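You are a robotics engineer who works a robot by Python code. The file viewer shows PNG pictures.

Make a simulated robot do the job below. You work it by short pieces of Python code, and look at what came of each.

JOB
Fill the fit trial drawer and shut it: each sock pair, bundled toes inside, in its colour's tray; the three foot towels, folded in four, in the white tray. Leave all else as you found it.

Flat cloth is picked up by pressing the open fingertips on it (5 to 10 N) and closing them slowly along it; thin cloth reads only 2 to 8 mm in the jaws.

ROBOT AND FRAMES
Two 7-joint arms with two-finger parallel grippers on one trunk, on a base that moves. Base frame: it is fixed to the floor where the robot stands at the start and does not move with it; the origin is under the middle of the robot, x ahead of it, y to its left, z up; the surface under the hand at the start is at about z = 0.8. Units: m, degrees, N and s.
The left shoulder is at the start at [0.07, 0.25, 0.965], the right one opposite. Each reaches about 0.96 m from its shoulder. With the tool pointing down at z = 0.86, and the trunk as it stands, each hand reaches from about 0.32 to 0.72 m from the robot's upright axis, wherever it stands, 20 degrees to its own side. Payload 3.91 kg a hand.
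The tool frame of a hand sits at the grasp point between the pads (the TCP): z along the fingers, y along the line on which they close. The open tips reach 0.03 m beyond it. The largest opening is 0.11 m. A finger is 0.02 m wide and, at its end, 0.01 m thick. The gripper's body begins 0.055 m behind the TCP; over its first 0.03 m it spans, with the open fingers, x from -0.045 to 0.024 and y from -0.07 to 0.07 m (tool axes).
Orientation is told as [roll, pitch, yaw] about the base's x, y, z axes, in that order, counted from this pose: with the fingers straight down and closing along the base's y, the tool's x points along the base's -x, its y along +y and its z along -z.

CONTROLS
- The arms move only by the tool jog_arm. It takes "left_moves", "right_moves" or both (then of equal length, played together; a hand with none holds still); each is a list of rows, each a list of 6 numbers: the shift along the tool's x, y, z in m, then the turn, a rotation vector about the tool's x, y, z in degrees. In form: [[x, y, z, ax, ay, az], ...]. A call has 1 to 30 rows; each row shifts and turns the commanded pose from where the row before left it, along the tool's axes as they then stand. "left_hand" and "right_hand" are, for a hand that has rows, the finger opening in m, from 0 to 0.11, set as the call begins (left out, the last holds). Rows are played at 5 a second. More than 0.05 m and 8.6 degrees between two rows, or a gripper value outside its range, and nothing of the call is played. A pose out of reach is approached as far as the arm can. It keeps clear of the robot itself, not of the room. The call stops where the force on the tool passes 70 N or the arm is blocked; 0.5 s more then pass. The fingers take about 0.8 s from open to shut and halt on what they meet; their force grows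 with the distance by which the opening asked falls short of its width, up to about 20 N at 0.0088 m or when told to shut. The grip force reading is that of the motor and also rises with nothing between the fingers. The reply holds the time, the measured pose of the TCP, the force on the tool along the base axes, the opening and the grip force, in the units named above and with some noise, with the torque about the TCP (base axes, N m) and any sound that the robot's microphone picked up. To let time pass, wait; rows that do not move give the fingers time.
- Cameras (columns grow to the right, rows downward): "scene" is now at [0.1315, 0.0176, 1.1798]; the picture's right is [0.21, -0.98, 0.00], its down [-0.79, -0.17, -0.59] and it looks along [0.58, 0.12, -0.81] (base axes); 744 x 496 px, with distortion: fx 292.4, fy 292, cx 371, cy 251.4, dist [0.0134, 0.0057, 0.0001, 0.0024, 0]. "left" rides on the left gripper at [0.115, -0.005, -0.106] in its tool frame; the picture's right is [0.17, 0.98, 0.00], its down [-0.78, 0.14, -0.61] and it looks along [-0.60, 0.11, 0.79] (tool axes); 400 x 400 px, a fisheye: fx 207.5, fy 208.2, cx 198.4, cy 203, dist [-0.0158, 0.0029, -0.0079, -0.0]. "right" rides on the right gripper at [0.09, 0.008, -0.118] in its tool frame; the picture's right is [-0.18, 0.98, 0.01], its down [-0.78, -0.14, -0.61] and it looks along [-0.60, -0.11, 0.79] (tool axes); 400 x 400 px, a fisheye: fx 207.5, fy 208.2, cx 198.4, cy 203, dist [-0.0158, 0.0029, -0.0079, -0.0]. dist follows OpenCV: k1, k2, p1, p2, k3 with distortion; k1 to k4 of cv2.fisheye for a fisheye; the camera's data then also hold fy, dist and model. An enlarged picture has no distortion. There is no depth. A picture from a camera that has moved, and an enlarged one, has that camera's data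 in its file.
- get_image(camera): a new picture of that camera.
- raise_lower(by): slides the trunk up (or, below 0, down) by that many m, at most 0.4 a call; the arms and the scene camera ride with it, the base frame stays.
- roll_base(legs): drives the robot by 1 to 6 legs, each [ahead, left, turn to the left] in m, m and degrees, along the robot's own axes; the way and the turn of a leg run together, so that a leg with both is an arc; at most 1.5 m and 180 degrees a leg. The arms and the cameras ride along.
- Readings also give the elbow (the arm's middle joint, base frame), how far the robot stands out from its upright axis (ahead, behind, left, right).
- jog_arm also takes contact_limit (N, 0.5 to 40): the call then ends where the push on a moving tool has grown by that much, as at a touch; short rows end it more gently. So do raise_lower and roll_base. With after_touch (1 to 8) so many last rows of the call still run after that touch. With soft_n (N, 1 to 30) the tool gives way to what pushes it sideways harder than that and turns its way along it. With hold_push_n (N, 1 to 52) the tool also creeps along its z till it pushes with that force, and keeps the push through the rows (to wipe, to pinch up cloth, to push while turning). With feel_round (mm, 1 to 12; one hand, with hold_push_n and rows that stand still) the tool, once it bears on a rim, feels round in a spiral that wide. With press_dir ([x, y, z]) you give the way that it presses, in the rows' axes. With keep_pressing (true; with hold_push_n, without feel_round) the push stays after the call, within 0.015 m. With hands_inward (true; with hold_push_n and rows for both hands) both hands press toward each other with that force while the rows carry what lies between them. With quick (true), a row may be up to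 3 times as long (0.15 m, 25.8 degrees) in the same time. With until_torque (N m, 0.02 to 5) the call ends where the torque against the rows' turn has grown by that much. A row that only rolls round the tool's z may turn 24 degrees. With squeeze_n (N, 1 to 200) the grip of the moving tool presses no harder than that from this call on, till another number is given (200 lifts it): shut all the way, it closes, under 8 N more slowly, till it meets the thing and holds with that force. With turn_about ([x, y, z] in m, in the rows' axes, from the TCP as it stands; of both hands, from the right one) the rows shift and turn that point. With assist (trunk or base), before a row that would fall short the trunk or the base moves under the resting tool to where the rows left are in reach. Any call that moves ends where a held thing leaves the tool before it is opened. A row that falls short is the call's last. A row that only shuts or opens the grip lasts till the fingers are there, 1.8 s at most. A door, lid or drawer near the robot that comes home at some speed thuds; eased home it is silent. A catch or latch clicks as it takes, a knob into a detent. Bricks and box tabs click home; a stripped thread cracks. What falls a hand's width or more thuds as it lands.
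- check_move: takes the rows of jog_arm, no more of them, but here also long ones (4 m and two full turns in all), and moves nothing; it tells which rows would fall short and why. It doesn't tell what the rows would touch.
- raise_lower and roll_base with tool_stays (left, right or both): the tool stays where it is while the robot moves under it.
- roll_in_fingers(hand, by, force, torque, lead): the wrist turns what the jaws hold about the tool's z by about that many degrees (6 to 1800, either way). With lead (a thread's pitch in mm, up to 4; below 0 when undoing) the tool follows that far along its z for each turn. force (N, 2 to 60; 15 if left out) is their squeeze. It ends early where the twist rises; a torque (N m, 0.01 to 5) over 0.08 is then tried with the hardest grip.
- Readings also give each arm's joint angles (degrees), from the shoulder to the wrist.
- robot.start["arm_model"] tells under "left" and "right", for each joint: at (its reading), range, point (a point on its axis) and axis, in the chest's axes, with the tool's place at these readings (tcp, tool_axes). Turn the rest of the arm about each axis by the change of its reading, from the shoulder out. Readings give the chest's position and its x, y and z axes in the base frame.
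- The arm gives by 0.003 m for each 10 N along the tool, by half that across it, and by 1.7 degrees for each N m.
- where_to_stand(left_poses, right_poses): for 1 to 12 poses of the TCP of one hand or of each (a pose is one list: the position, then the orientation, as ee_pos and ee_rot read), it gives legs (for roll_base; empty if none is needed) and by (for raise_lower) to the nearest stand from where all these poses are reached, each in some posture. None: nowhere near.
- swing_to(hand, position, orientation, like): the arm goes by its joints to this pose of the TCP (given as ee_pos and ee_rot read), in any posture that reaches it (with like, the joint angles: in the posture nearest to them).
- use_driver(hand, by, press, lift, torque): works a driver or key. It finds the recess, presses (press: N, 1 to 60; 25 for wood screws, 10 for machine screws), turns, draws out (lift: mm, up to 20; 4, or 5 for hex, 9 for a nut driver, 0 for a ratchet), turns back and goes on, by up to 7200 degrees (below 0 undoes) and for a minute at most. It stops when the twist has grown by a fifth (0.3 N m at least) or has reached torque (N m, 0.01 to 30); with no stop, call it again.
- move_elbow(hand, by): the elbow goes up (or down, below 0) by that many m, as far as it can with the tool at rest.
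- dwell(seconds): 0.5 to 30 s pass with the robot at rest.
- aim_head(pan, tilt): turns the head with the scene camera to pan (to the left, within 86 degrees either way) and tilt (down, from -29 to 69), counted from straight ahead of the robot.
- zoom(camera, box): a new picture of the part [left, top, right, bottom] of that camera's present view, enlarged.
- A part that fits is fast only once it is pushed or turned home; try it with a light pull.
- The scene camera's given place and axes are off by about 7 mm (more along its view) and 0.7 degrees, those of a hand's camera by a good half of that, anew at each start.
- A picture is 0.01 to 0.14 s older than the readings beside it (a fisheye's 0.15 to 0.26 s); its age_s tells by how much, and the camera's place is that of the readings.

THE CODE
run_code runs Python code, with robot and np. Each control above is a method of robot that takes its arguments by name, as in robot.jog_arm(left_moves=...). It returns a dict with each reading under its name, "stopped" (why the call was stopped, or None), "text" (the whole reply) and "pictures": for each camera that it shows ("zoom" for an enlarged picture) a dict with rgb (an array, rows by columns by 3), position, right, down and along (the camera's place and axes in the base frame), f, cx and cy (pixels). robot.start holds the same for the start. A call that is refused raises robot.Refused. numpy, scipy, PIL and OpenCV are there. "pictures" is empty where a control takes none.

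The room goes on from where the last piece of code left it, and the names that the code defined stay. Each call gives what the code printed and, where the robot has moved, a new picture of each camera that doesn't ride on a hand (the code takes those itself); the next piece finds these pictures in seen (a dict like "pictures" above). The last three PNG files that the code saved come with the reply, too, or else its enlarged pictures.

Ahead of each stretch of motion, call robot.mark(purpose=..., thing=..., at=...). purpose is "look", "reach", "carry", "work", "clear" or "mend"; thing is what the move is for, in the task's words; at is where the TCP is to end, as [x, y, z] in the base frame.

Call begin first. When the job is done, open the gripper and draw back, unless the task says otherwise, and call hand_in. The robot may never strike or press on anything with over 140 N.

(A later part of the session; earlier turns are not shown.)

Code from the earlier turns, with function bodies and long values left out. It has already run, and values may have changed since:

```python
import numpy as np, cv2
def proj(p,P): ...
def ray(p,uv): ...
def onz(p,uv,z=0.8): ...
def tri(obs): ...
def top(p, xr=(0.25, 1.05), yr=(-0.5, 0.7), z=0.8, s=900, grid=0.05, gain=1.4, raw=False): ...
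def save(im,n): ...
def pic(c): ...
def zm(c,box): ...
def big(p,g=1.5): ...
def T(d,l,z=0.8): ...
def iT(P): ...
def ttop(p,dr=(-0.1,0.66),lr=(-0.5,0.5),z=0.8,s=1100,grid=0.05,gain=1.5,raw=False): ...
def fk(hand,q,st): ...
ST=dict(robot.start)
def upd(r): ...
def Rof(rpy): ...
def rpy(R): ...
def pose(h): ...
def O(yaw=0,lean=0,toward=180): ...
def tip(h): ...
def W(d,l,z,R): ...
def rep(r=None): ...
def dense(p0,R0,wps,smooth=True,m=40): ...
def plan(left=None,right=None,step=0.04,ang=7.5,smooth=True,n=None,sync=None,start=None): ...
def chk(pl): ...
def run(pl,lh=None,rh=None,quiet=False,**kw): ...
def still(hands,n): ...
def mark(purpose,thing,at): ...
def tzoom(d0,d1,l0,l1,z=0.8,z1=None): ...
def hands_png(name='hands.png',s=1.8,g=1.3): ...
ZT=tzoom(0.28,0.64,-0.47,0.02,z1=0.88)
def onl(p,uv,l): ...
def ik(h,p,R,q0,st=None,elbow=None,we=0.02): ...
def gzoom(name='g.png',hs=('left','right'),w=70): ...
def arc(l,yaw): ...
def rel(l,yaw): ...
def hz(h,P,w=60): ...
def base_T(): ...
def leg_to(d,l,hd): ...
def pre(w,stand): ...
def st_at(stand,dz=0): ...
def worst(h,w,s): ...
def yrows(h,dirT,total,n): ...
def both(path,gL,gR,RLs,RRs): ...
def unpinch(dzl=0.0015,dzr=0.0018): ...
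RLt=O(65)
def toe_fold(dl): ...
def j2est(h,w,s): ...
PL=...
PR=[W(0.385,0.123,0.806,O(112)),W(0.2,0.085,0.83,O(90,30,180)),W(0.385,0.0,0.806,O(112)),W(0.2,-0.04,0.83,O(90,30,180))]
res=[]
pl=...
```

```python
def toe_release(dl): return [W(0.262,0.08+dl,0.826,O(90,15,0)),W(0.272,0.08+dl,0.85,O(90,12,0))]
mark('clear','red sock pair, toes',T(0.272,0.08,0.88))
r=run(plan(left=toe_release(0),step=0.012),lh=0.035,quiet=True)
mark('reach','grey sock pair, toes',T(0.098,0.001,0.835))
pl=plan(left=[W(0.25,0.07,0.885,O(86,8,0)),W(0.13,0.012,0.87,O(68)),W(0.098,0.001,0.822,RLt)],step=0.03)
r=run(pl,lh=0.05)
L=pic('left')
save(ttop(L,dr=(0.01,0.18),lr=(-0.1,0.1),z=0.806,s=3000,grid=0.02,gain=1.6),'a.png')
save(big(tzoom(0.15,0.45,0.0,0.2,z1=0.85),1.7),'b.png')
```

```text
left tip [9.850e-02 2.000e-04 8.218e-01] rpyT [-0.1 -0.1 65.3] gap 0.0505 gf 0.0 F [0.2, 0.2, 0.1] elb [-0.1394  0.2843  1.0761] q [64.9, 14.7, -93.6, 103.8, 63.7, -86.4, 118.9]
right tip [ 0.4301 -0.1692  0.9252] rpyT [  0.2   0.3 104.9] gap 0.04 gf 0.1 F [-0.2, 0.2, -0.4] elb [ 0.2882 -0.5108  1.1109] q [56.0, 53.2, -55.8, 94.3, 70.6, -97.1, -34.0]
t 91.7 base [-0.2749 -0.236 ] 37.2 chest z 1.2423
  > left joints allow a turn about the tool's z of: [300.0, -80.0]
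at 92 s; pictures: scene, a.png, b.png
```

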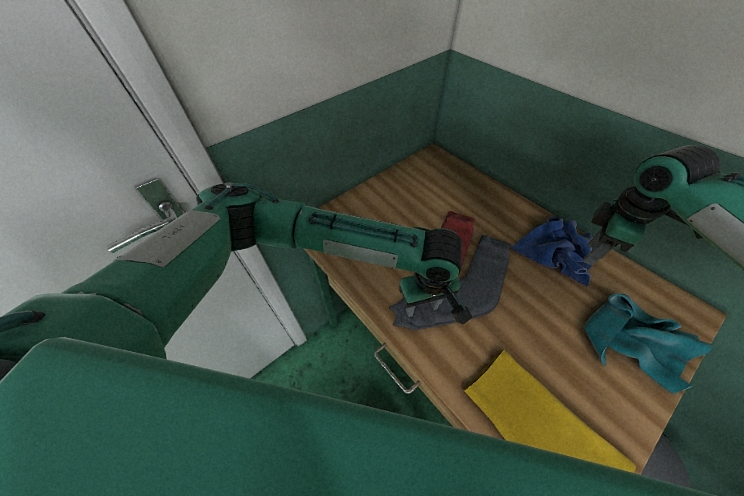

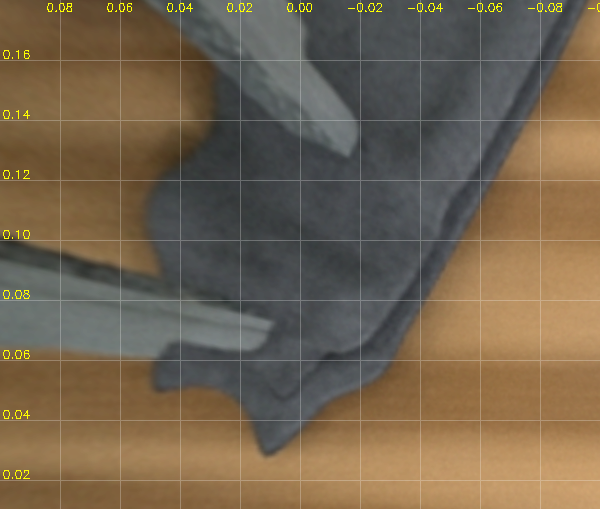

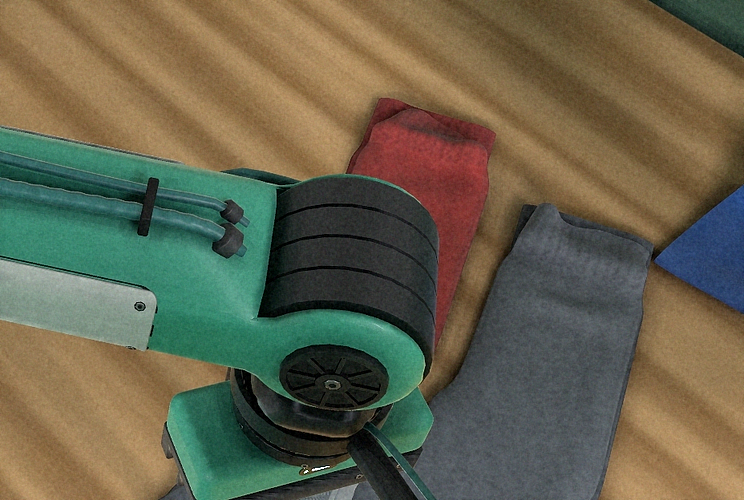

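```python
ZL=hz('left',T(0.24,0.08,0.81),50);ZR=hz('right',T(0.24,0.08,0.81),50)
save(np.hstack([cv2.resize(big(z,1.5),None,fx=1.6,fy=1.6,interpolation=cv2.INTER_CUBIC) for z in(ZL,ZR)]),'b.png')
r=run(plan(left=[W(0.098,0.0,0.8055,RLt)],step=0.012),quiet=True)
r=run(still(['left'],5),hold_push_n=8,quiet=True)
r=run({'left_moves':yrows('left',(1,0),0.02,10)},lh=0.0,hold_push_n=8,squeeze_n=7.8)
gzoom(hs=('left',),w=90)
pl=plan(left=toe_fold(-0.122),step=0.018,ang=5);chk(pl)
```

```text
left tip [ 0.1163 -0.0088  0.8042] rpyT [-0.2  0.2 64.8] gap 0.0096 gf 3.6 F [-0.7, 1.2, 6.8] elb [-0.1297  0.2699  1.0648] q [63.5, 12.1, -93.7, 99.0, 62.8, -85.0, 116.6]
right tip [ 0.43   -0.1693  0.9251] rpyT [  0.2   0.4 104.9] gap 0.04 gf 0.1 F [-0.1, 0.4, -0.1] elb [ 0.2882 -0.5108  1.1109] q [56.0, 53.2, -55.9, 94.2, 70.6, -97.1, -34.0]
t 96.1 base [-0.2749 -0.236 ] 37.2 chest z 1.2423
  > left joints allow a turn about the tool's z of: [290.0, -90.0]
check 13 rows: every row is in reach
at 96 s; pictures: scene, b.png, g.png
```

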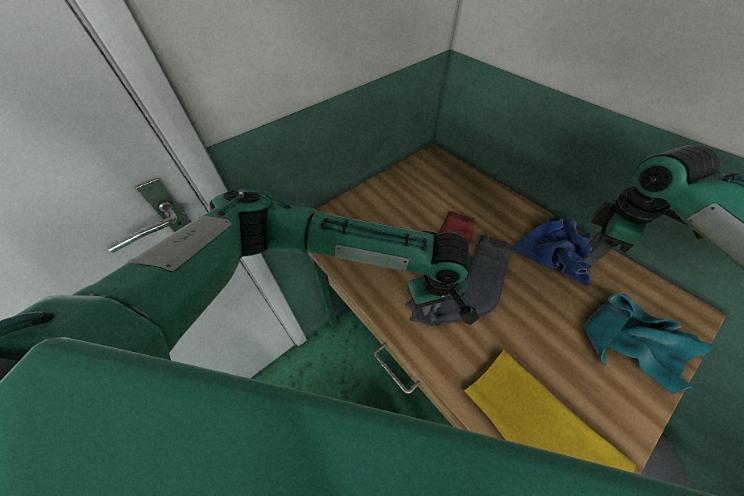

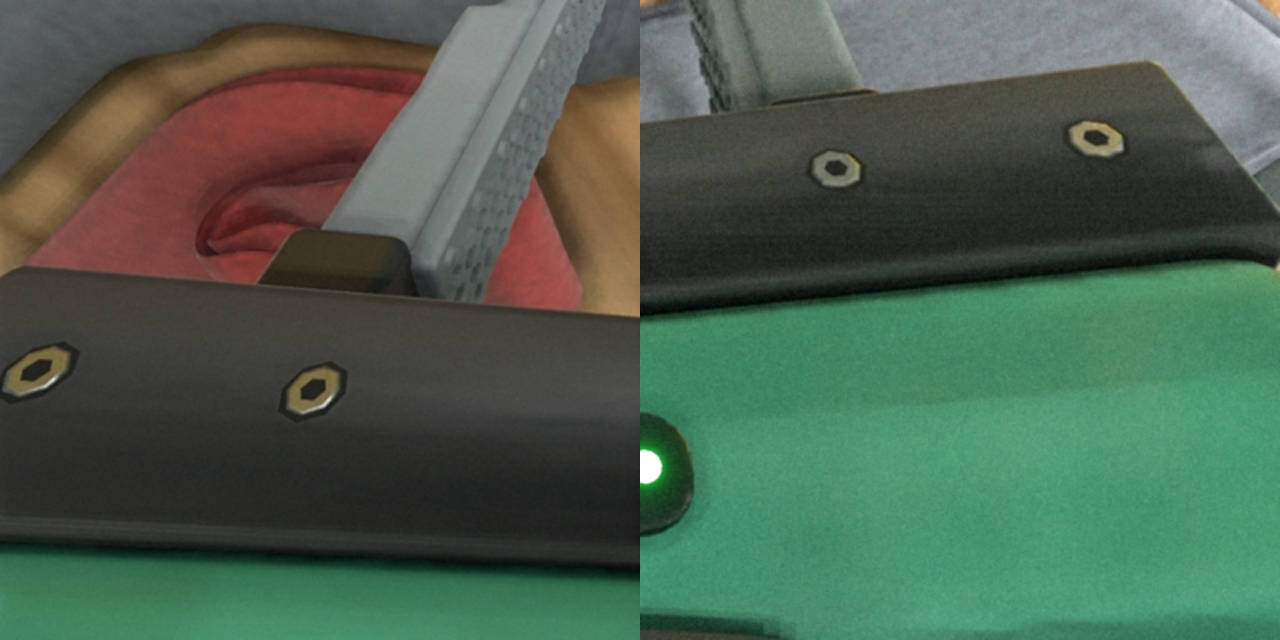

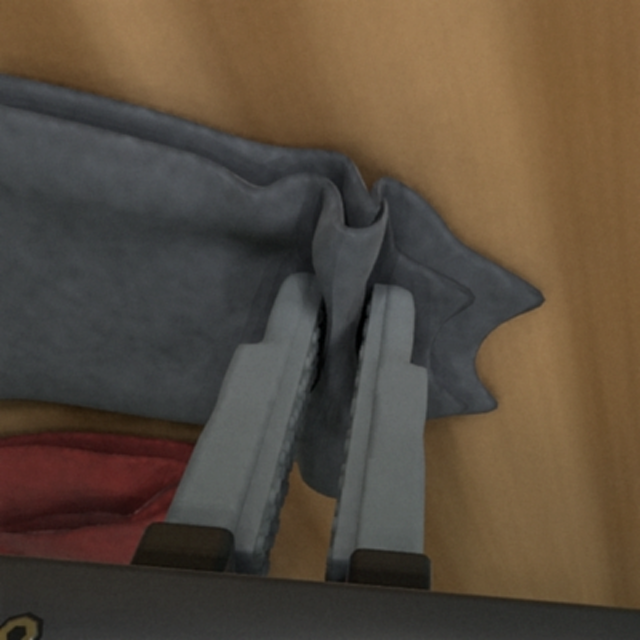

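```python
mark('work','grey sock pair, toes',W(0.255,-0.046,0.818,O(90,15,0))[0])
pl=plan(left=toe_fold(-0.122)[:2]+toe_fold(-0.127)[2:],step=0.018,ang=5)
r=run(pl,lh=0.0,squeeze_n=16)
gzoom(hs=('left',),w=110)
save(big(tzoom(0.12,0.45,-0.13,0.2,z1=0.85),1.7),'a.png')
```

```text
left tip [ 0.2543 -0.0478  0.8146] rpyT [15.  -0.1 90. ] gap 0.0067 gf 16.8 F [-0.4, 0.3, 1.4] elb [-0.0193  0.1159  1.089 ] q [66.1, -15.2, -87.7, 50.4, 73.9, -94.9, 119.5]
right tip [ 0.4299 -0.1692  0.9252] rpyT [  0.2   0.4 104.9] gap 0.04 gf 0.1 F [-0.2, 0.6, -0.3] elb [ 0.2882 -0.5108  1.1109] q [56.0, 53.2, -55.9, 94.4, 70.5, -97.2, -33.8]
t 99.4 base [-0.2749 -0.236 ] 37.2 chest z 1.2424
  > left joints allow a turn about the tool's z of: [290.0, -50.0]
at 99 s; pictures: scene, g.png, a.png
```

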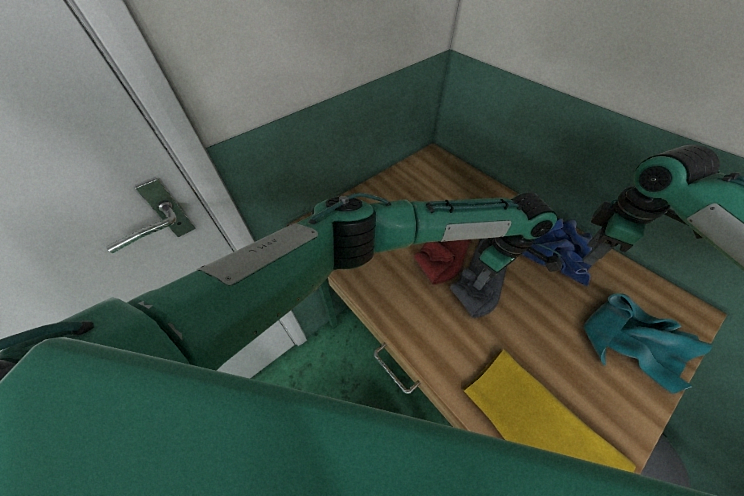

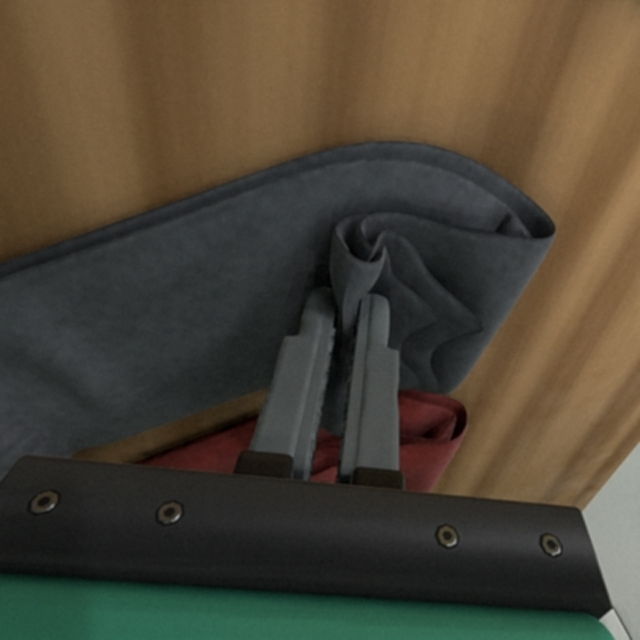

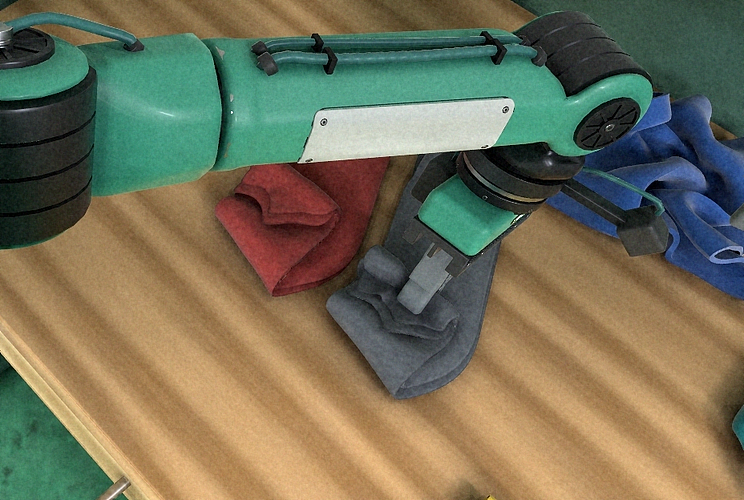

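```python
mark('clear','grey sock pair, toes',T(0.26,0.30,0.96))
r=run(plan(left=toe_release(-0.127),step=0.012),lh=0.035,quiet=True)
RRc=O(112)
mark('reach','grey sock pair, cuffs',T(0.385,-0.002,0.836))
pl=plan(left=[W(0.27,-0.02,0.905,O(80,8,0)),W(0.265,0.17,0.93,O(40)),W(0.26,0.30,0.93,O(0))],right=[W(0.43,-0.15,0.925,O(106)),W(0.40,-0.04,0.90,O(110)),W(0.385,-0.002,0.835,RRc)],step=0.04)
if chk(pl):
    r=run(pl,rh=0.05)
    R=pic('right')
    save(ttop(R,dr=(0.2,0.48),lr=(-0.14,0.14),z=0.806,s=3000,grid=0.02,gain=1.3),'a.png')
    ZG=tzoom(0.12,0.48,-0.14,0.22)
    save(ttop(ZG,z=0.812,dr=(0.12,0.48),lr=(-0.14,0.22),s=2400,grid=0.02,gain=1.9),'b.png')
```

```text
check 14 rows: every row is in reach
left tip [0.2601 0.3012 0.9283] rpyT [-0.3  0.2  0.2] gap 0.0348 gf 0.1 F [0.2, 0.3, -0.1] elb [-0.1138  0.3035  1.175 ] q [79.7, 14.6, -84.2, 55.6, 80.1, -86.9, 3.9]
right tip [ 0.3849 -0.0029  0.8346] rpyT [1.000e-01 2.000e-01 1.121e+02] gap 0.0499 gf 0.0 F [0.2, 0.1, -0.6] elb [ 0.2826 -0.3623  1.057 ] q [56.7, 30.5, -63.0, 78.0, 60.5, -91.8, -34.8]
t 104.7 base [-0.2749 -0.236 ] 37.2 chest z 1.2427
  > left joints allow a turn about the tool's z of: [170.0, -170.0]
  > right joints allow a turn about the tool's z of: [250.0, -140.0]
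at 105 s; pictures: scene, a.png, b.png
```

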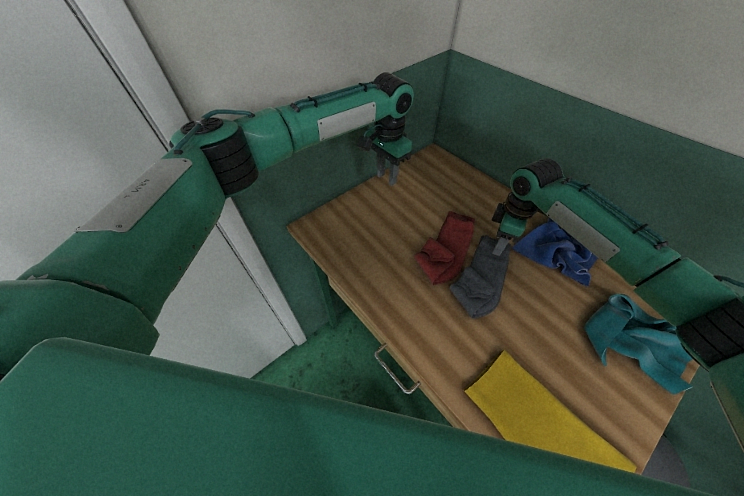

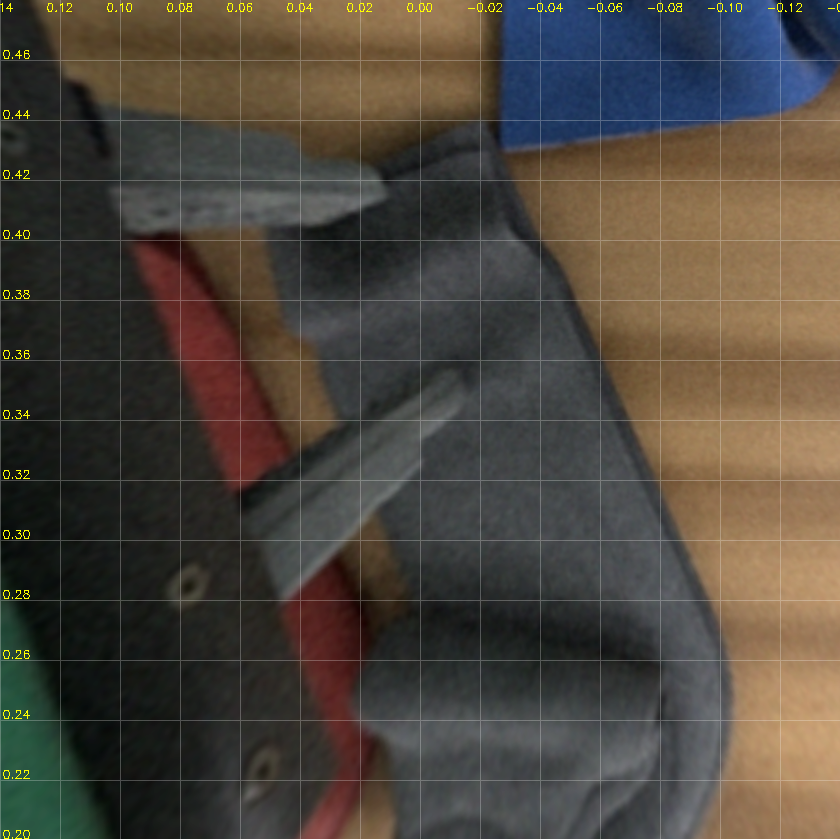

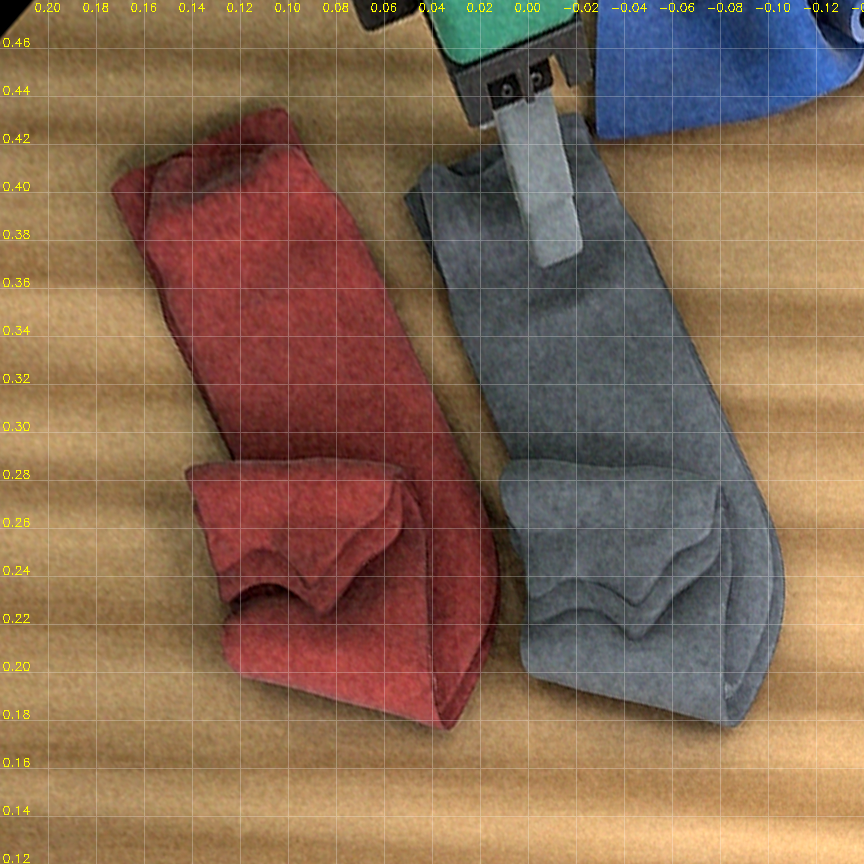

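```python
r=run(plan(right=[W(0.388,0.0,0.8095,RRc)],step=0.012),quiet=True)
r=run(still(['right'],5),hold_push_n=8,quiet=True)
r=run({'right_moves':yrows('right',(-1,0),0.02,10)},rh=0.0,hold_push_n=8,squeeze_n=7.8)
gzoom(hs=('right',),w=90)
def cuff_fold(dl): return [W(0.358,-0.012+dl,0.842,O(110,3,180)),W(0.325,-0.027+dl,0.878,O(102,10,180)),W(0.28,-0.038+dl,0.89,O(95,18,180)),W(0.235,-0.041+dl,0.872,O(90,26,180)),W(0.207,-0.041+dl,0.842,O(90,32,180))]
pl=plan(right=cuff_fold(0),step=0.018,ang=5);chk(pl)
```

```text
left tip [0.2597 0.3012 0.9284] rpyT [-0.3  0.2  0.2] gap 0.0348 gf 0.0 F [-0.2, 0.4, -0.2] elb [-0.1137  0.3037  1.1751] q [79.7, 14.6, -84.2, 55.5, 80.1, -86.9, 3.8]
right tip [ 0.3704 -0.0068  0.807 ] rpyT [ -0.3  -0.4 111.7] gap 0.0064 gf 11.7 F [1.4, 0.3, 8.2] elb [ 0.2744 -0.3696  1.042 ] q [53.8, 30.8, -63.3, 79.3, 58.7, -89.1, -33.4]
t 110.0 base [-0.2749 -0.236 ] 37.2 chest z 1.2428
  > right joints allow a turn about the tool's z of: [250.0, -140.0]
check 15 rows: every row is in reach
at 110 s; pictures: scene, g.png
```

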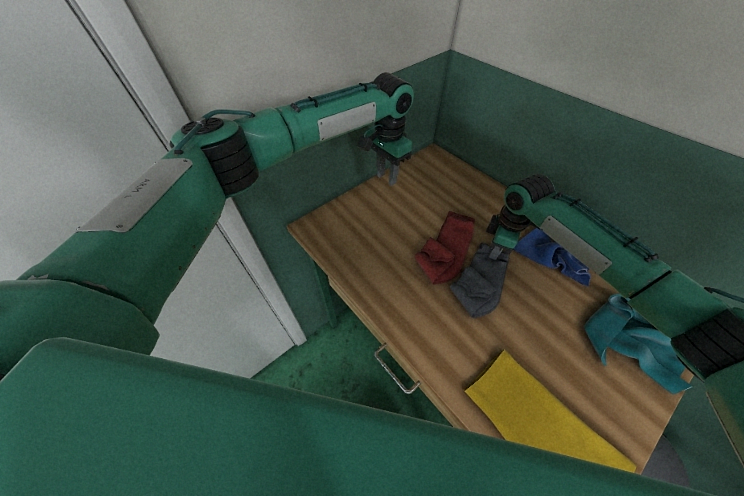

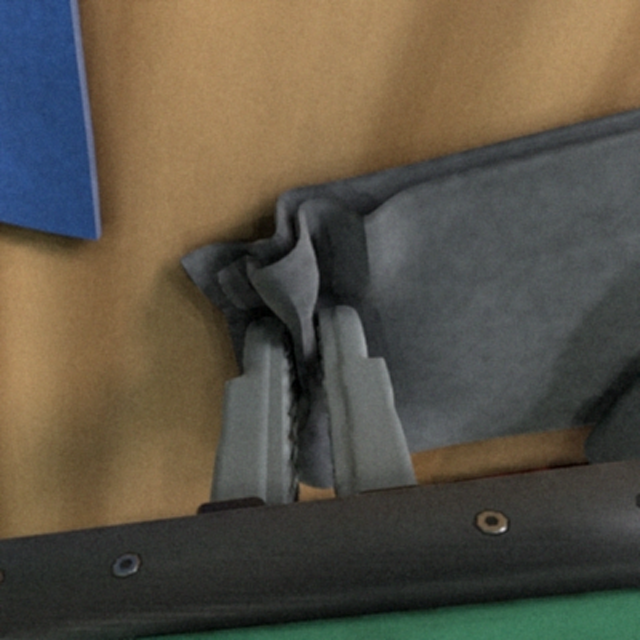

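```python
mark('work','grey sock pair, cuffs',W(0.207,-0.041,0.842,O(90,32,180))[0])
r=run(pl,rh=0.0,squeeze_n=16)
gzoom(hs=('right',),w=110)
save(big(tzoom(0.12,0.45,-0.13,0.2,z1=0.85),1.7),'a.png')
```

```text
left tip [0.2596 0.3016 0.9284] rpyT [-0.3  0.2  0.2] gap 0.0348 gf 0.1 F [0.0, 0.4, -0.1] elb [-0.1137  0.3037  1.1751] q [79.7, 14.6, -84.2, 55.5, 80.1, -86.9, 3.8]
right tip [ 0.2066 -0.0413  0.8381] rpyT [-31.8   0.2  90.2] gap 0.0061 gf 18.1 F [0.3, 0.2, -0.4] elb [ 0.2453 -0.3774  0.9981] q [46.1, 29.1, -77.6, 116.4, 21.5, -109.9, 20.5]
t 113.5 base [-0.2749 -0.236 ] 37.2 chest z 1.2431
  > right joints allow a turn about the tool's z of: [210.0, -240.0]
at 113 s; pictures: scene, g.png, a.png
```

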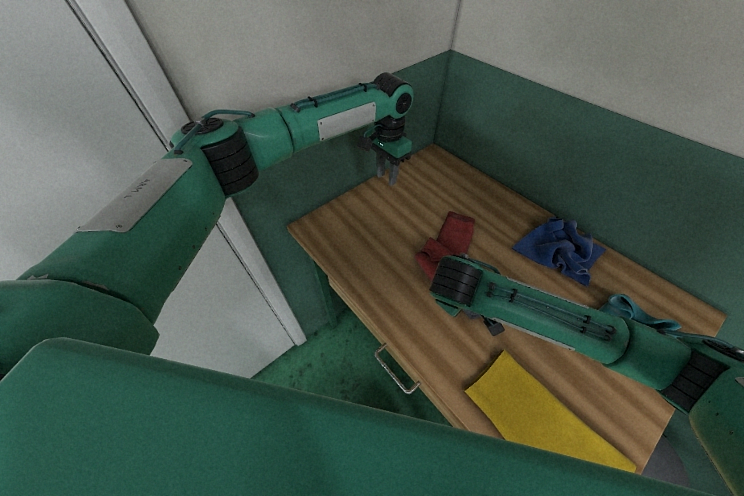

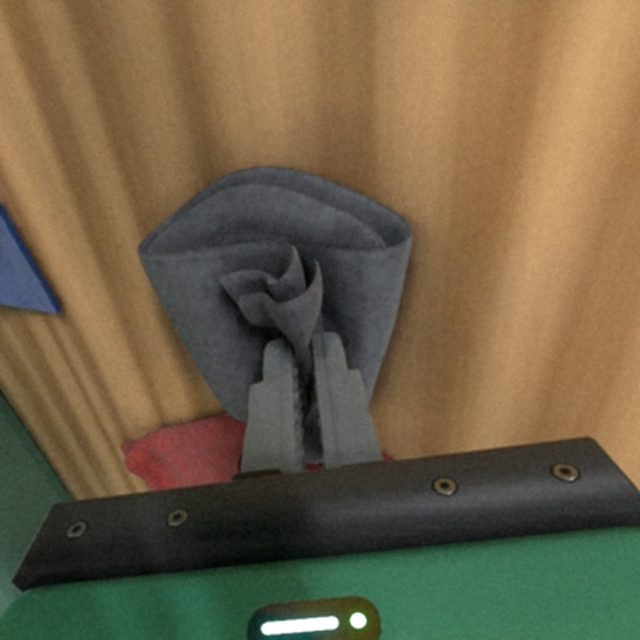

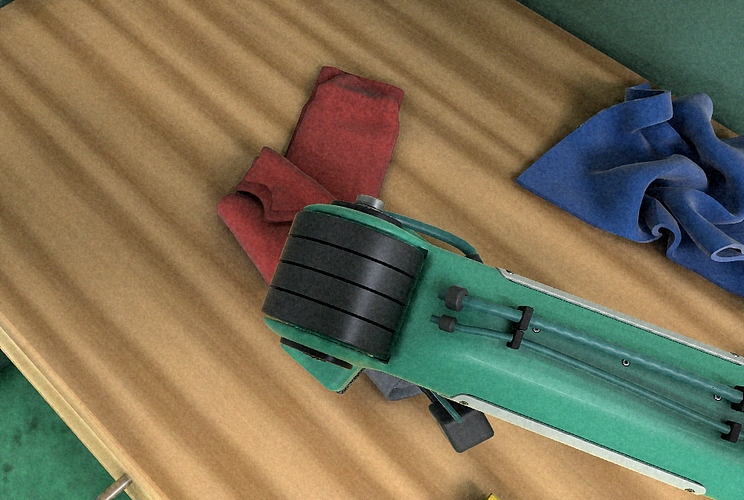

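```python
def cuff_release(dl): return [W(0.199,-0.041+dl,0.843,O(90,32,180)),W(0.18,-0.041+dl,0.868,O(90,28,180))]
mark('clear','grey sock pair, cuffs',T(0.18,-0.04,0.89))
r=run(plan(right=cuff_release(0),step=0.012),rh=0.035,quiet=True)
gzoom(hs=('right',),w=110)
mark('reach','red sock pair, cuffs',T(0.386,0.122,0.836))
pl=plan(right=[W(0.20,-0.02,0.905,O(94,18,180)),W(0.33,0.09,0.89,O(108,3,180)),W(0.386,0.122,0.84,RRc)],step=0.03)
if chk(pl):
    r=run(pl,rh=0.05)
    R=pic('right')
    save(ttop(R,dr=(0.2,0.48),lr=(-0.04,0.24),z=0.808,s=3000,grid=0.02,gain=1.3),'a.png')
    ZG=tzoom(0.14,0.34,-0.14,0.18,z1=0.85);save(big(ZG,1.7),'b.png')
```

```text
check 12 rows: every row is in reach
left tip [0.2596 0.3016 0.9286] rpyT [-0.3  0.2  0.2] gap 0.0348 gf 0.1 F [-0.5, 0.4, 0.0] elb [-0.1141  0.3045  1.175 ] q [79.7, 14.8, -84.2, 55.9, 80.1, -87.0, 4.1]
right tip [0.3857 0.1236 0.8399] rpyT [ 0.000e+00 -1.000e-01  1.121e+02] gap 0.0499 gf 0.1 F [-0.4, 0.2, 0.0] elb [ 0.2668 -0.2306  1.1029] q [68.4, 13.3, -74.6, 52.9, 67.1, -84.9, -37.3]
t 117.7 base [-0.2749 -0.236 ] 37.2 chest z 1.2427
  > right joints allow a turn about the tool's z of: [220.0, -130.0]
at 118 s; pictures: scene, g.png, a.png, b.png
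```

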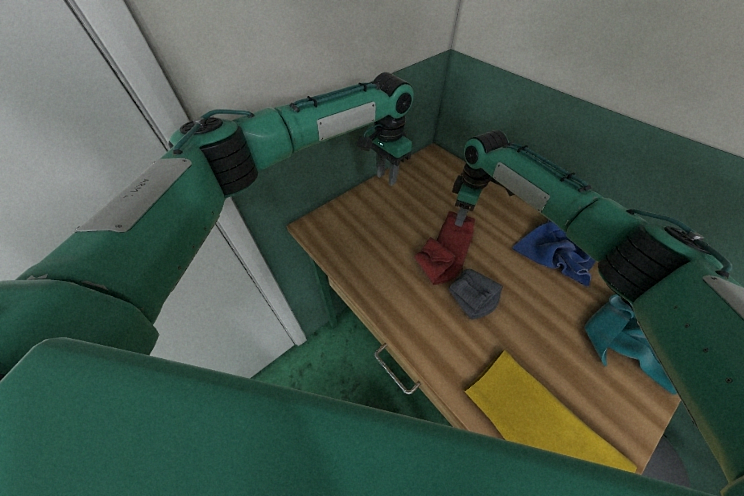

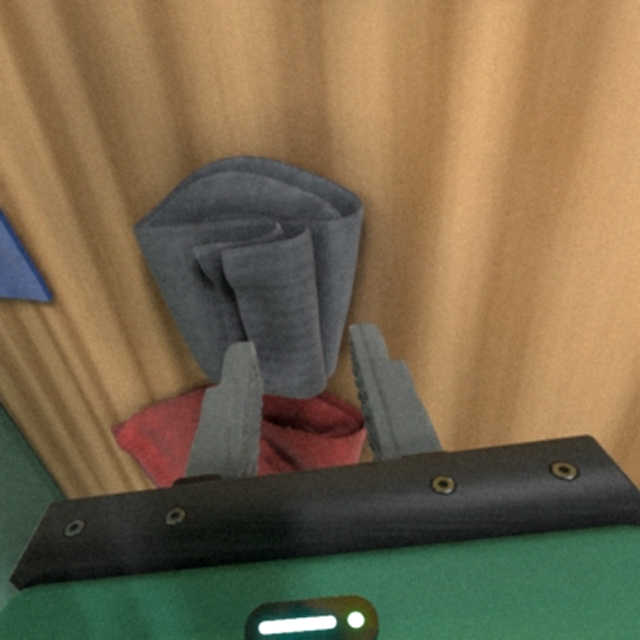

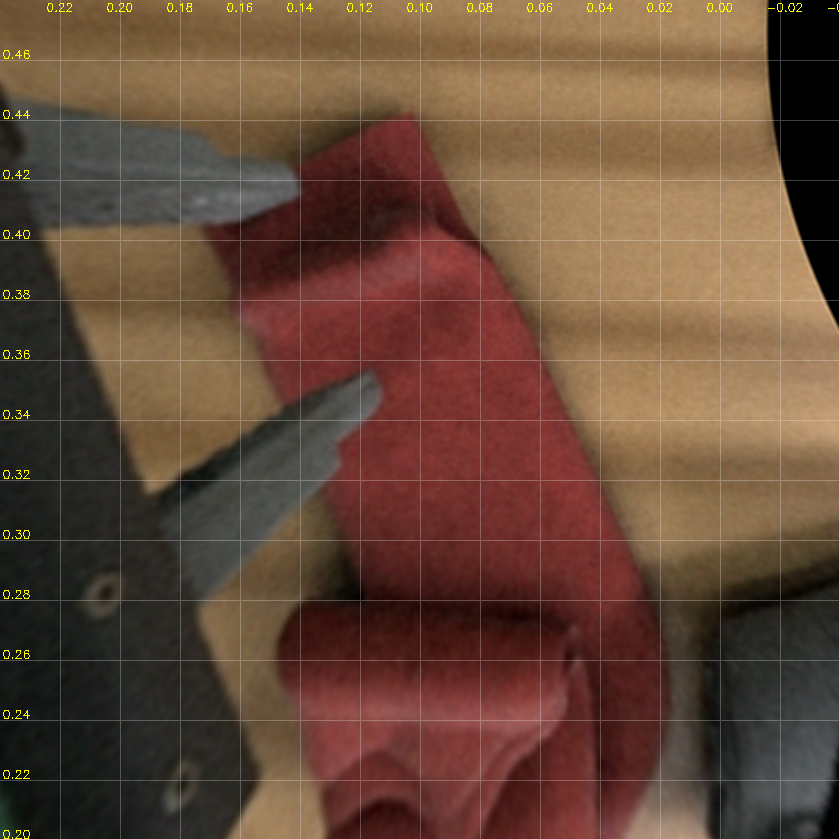

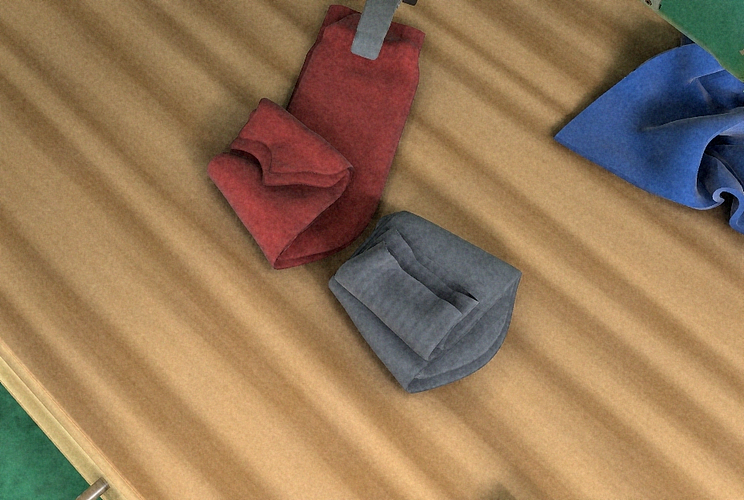

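```python
r=run(plan(right=[W(0.387,0.123,0.8095,RRc)],step=0.012),quiet=True)
r=run(still(['right'],5),hold_push_n=8,quiet=True)
r=run({'right_moves':yrows('right',(-1,0),0.02,10)},rh=0.0,hold_push_n=8,squeeze_n=7.8)
gzoom(hs=('right',),w=90)
wp=cuff_fold(0.124)[:1]+cuff_fold(0.128)[1:2]+cuff_fold(0.131)[2:4]+[W(0.203,0.09,0.842,O(90,32,180))]
pl=plan(right=wp,step=0.018,ang=5);chk(pl)
```

```text
left tip [0.2593 0.3017 0.9288] rpyT [-0.3  0.1  0.3] gap 0.0348 gf 0.1 F [-0.3, 0.6, 0.5] elb [-0.1137  0.3039  1.175 ] q [79.7, 14.7, -84.2, 55.7, 80.1, -87.0, 3.9]
right tip [0.3688 0.1163 0.807 ] rpyT [-1.00e-01  1.00e-01  1.12e+02] gap 0.0096 gf 6.1 F [-0.4, -0.2, 9.7] elb [ 0.2622 -0.2385  1.083 ] q [65.2, 13.9, -74.8, 55.0, 65.0, -83.0, -35.4]
t 122.6 base [-0.2749 -0.236 ] 37.2 chest z 1.2427
  > right joints allow a turn about the tool's z of: [240.0, -130.0]
check 15 rows: every row is in reach
at 123 s; pictures: scene, g.png
```

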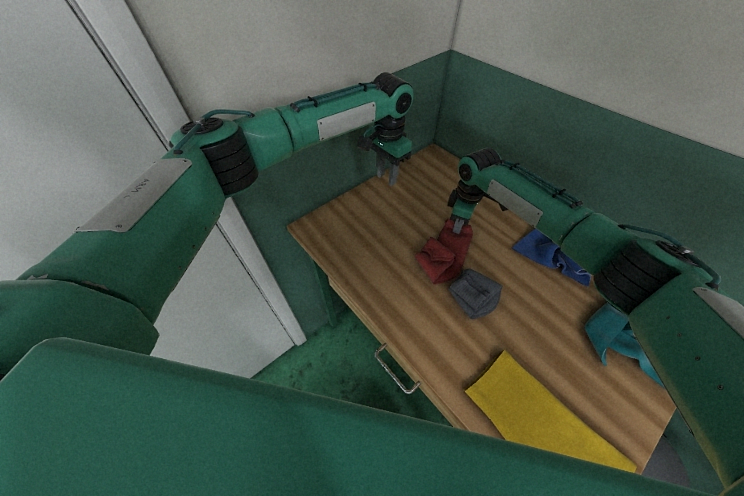

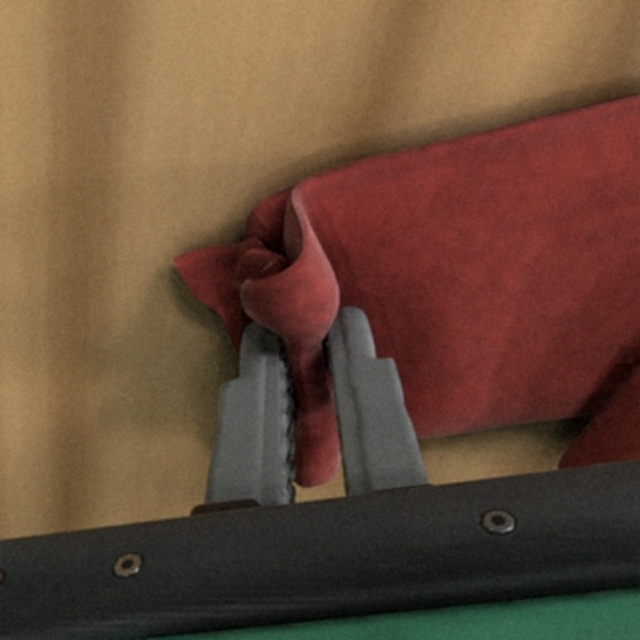

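```python
mark('work','red sock pair, cuffs',wp[-1][0])
r=run(pl,rh=0.0,squeeze_n=16)
gzoom(hs=('right',),w=110)
ZB=tzoom(0.41,0.64,-0.23,-0.01,z1=0.87);save(big(ZB,2.0),'a.png')
ZT2=tzoom(0.29,0.56,-0.46,-0.24,z1=0.87);save(big(ZT2,1.8),'b.png')
```

```text
left tip [0.2594 0.3018 0.9286] rpyT [-0.3  0.2  0.2] gap 0.0348 gf 0.1 F [0.1, 0.6, 0.1] elb [-0.1137  0.3039  1.175 ] q [79.7, 14.7, -84.2, 55.7, 80.1, -87.0, 3.9]
right tip [0.2027 0.0884 0.8378] rpyT [-32.    0.1  90.1] gap 0.0072 gf 16.8 F [0.1, 0.3, -0.2] elb [ 0.2475 -0.245   1.0509] q [60.7, 13.5, -88.1, 95.6, 32.5, -103.0, 26.5]
t 126.5 base [-0.2749 -0.236 ] 37.2 chest z 1.2428
  > right joints allow a turn about the tool's z of: [190.0, -220.0]
at 127 s; pictures: scene, g.png, a.png, b.png
```

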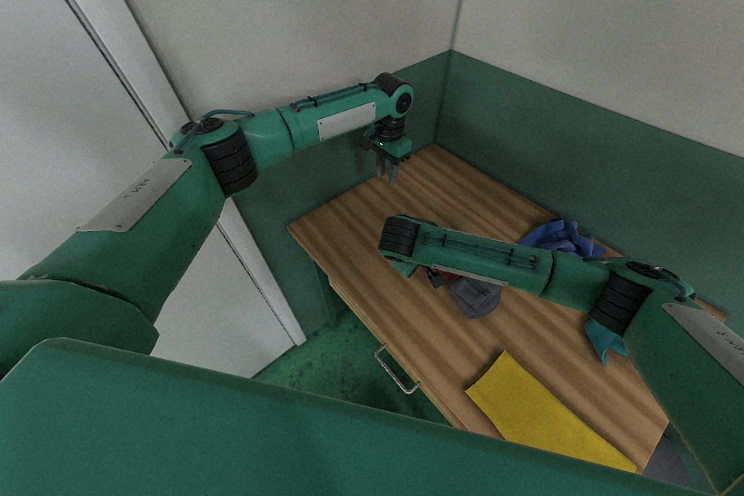

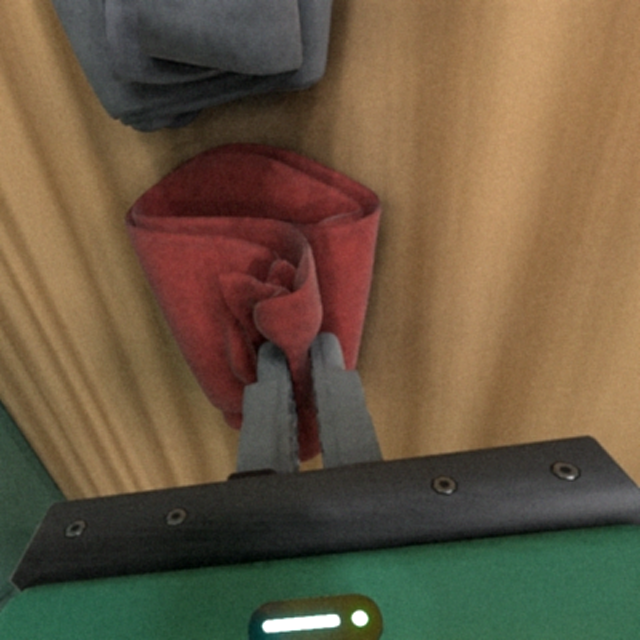

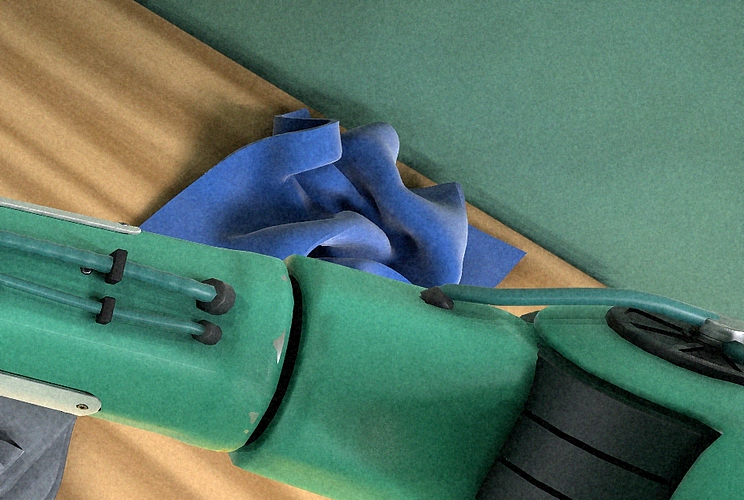

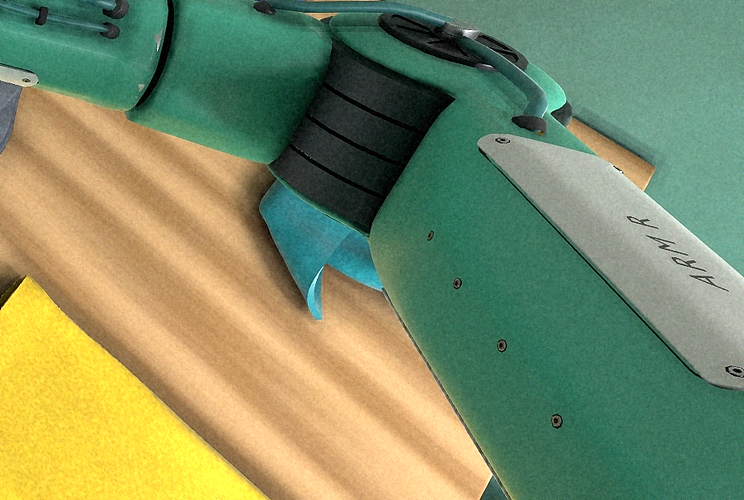

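```python
mark('clear','red sock pair, cuffs',T(0.176,0.09,0.89))
r=run(plan(right=[W(0.195,0.09,0.843,O(90,32,180)),W(0.176,0.09,0.868,O(90,28,180))],step=0.012),rh=0.035,quiet=True)
SC=(-0.27,-0.25,10)
wl=pre(W(0.33,-0.13,0.95,O(-60)),SC);wr=pre(W(0.37,-0.45,0.94,O(90)),SC)
mark('reach','teal foot towel',T(0.37,-0.45,0.97))
pl=plan(left=[W(0.255,0.28,0.935,O(-5)),wl],right=[W(0.20,0.05,0.915,O(95,18,180)),wr],step=0.035)
if chk(pl):
    r=run(pl)
    ZG=tzoom(0.14,0.34,-0.14,0.18,z1=0.85);save(big(ZG,1.7),'b.png')
    r=upd(robot.roll_base(legs=[leg_to(*SC)]));rep(r)
    ZT2=tzoom(0.29,0.56,-0.46,-0.24,z1=0.87);save(big(ZT2,1.8),'a.png')
    ZR=hz('right',T(0.42,-0.36,0.82),95);ZL=hz('left',T(0.42,-0.36,0.82),70)
    save(np.hstack([cv2.resize(big(z,1.4),None,fx=1.8,fy=1.8,interpolation=cv2.INTER_CUBIC) for z in(ZL,ZR)]),'g.png')
```

```text
check 11 rows: every row is in reach
left tip [0.2038 0.1437 0.9494] rpyT [  0.4   0.1 -32.8] gap 0.0348 gf 0.0 F [-0.1, 0.6, 0.0] elb [-0.1279  0.3155  1.1751] q [79.7, 17.3, -86.1, 86.0, 79.5, -90.0, -1.6]
right tip [ 0.3845 -0.1214  0.939 ] rpyT [  0.3  -0.3 117. ] gap 0.0354 gf 0.1 F [-0.2, 0.9, -0.4] elb [ 0.3069 -0.4866  1.1511] q [67.9, 51.8, -71.8, 98.6, 77.0, -92.4, -35.5]
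t 131.3 base [-0.2749 -0.236 ] 37.2 chest z 1.2428
  > left joints allow a turn about the tool's z of: [170.0, -180.0]
  > right joints allow a turn about the tool's z of: [210.0, -130.0]
left tip [ 0.3292 -0.1307  0.9493] rpyT [  0.4   0.1 -59.8] gap 0.0348 gf 0.0 F [0.0, 0.5, -0.1] elb [0.1111 0.1727 1.175 ] q [79.7, 17.3, -86.1, 86.0, 79.5, -90.0, -1.6]
right tip [ 0.3694 -0.4495  0.9385] rpyT [ 0.3 -0.3 89.9] gap 0.0354 gf 0.1 F [0.1, 0.7, -0.4] elb [ 0.1339 -0.7392  1.1501] q [67.9, 51.8, -71.8, 98.6, 77.0, -92.3, -35.5]
t 133.4 base [-0.2752 -0.2495] 10.1 chest z 1.2429
at 133 s; pictures: scene, b.png, a.png, g.png
```

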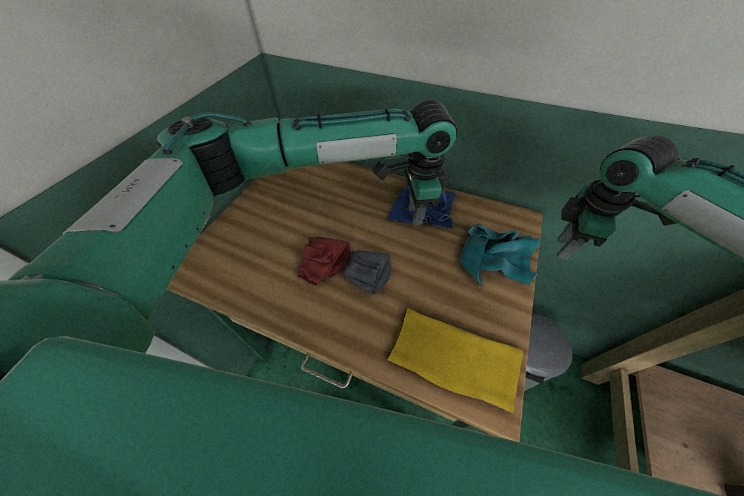

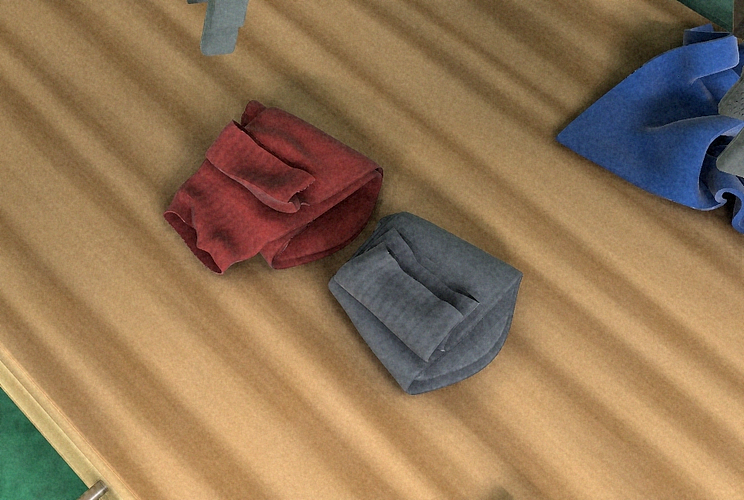

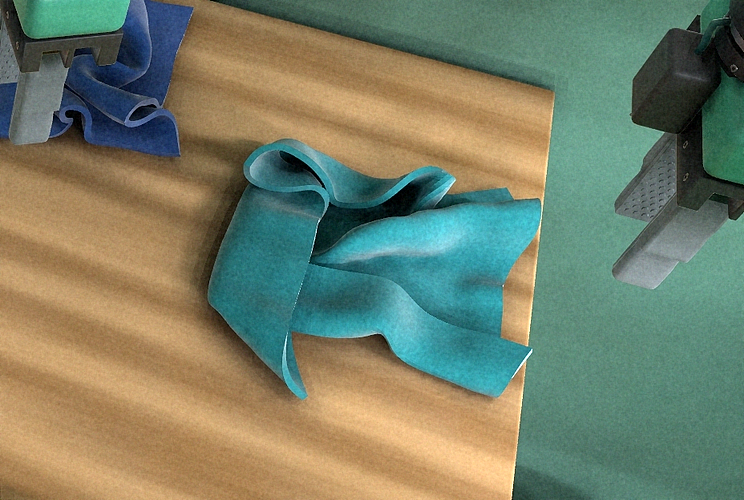

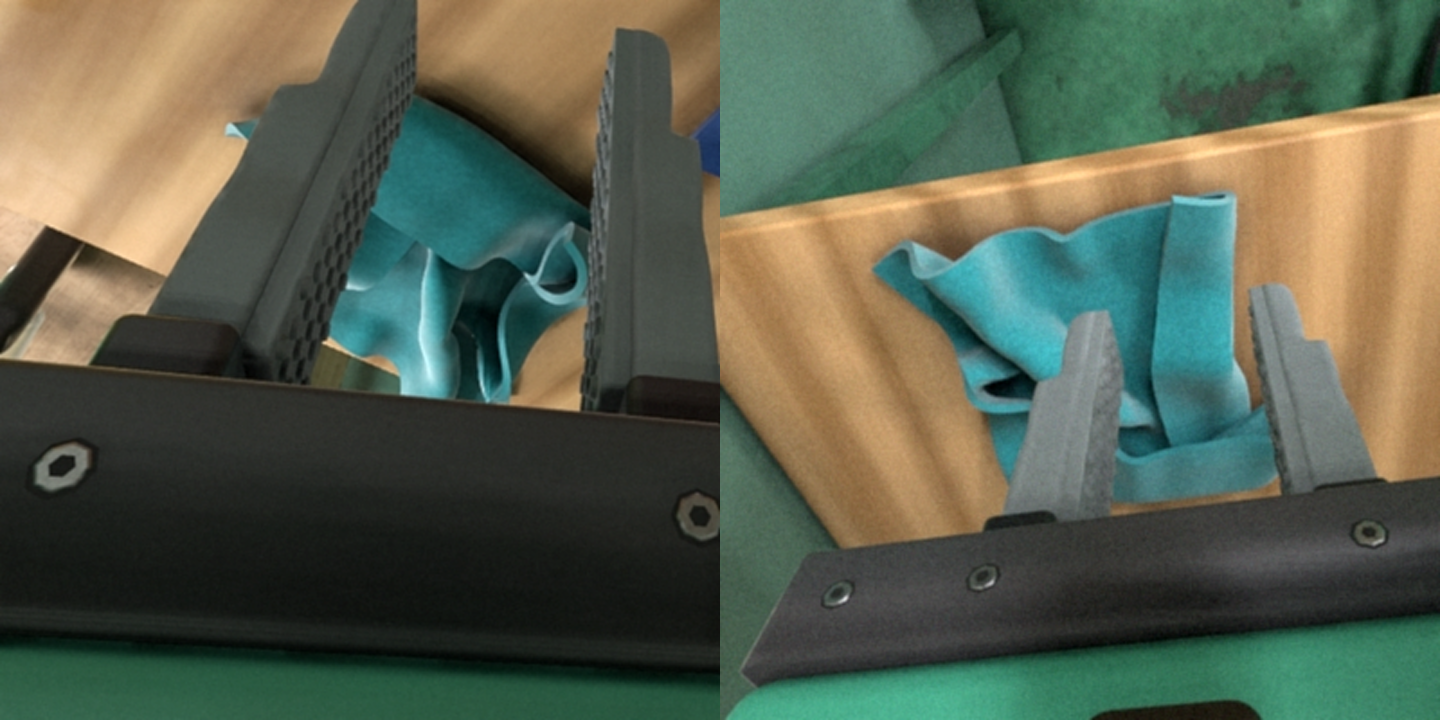

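```python
print('B',[ (iT(x[0]),np.round(x[1],4)) for x in [tri([(ZT2,(531,349)),(ZR,((1172-720)/1.8,197/1.8))])]])
print('B fold',[ (iT(x[0]),np.round(x[1],4)) for x in [tri([(ZT2,(497,396)),(ZR,((1233-720)/1.8,195/1.8))])]])
print('A',[ (iT(x[0]),np.round(x[1],4)) for x in [tri([(ZT2,(305,398)),(ZL,(225/1.8,131/1.8))])]])
print('C',[ (iT(x[0]),np.round(x[1],4)) for x in [tri([(ZT2,(507,188)),(ZR,((873-720)/1.8,270/1.8))])]])
ZA1=tzoom(0.285,0.40,-0.36,-0.245,z1=0.85);save(big(ZA1,2.0),'a.png')
ZB1=tzoom(0.33,0.43,-0.46,-0.35,z1=0.84);save(big(ZB1,2.0),'b.png')
ZR1=hz('right',T(0.36,-0.39,0.82),50)
save(np.hstack([cv2.resize(big(ZR1,1.4),None,fx=1.8,fy=1.8,interpolation=cv2.INTER_CUBIC),cv2.resize(big(ZT,2.0)[210:430,330:630],None,fx=720/220,fy=720/220,interpolation=cv2.INTER_CUBIC)]),'g.png')
```

```text
B [(array([ 0.3719, -0.4479,  0.829 ]), array([0.0001, 0.0001]))]
B fold [(array([ 0.346 , -0.4381,  0.8101]), array([0.0008, 0.0008]))]
A [(array([ 0.2988, -0.332 ,  0.8115]), array([0.0012, 0.0012]))]
C [(array([ 0.5169, -0.4315,  0.8081]), array([0.0002, 0.0002]))]
at 133 s; pictures: a.png, b.png, g.png
```

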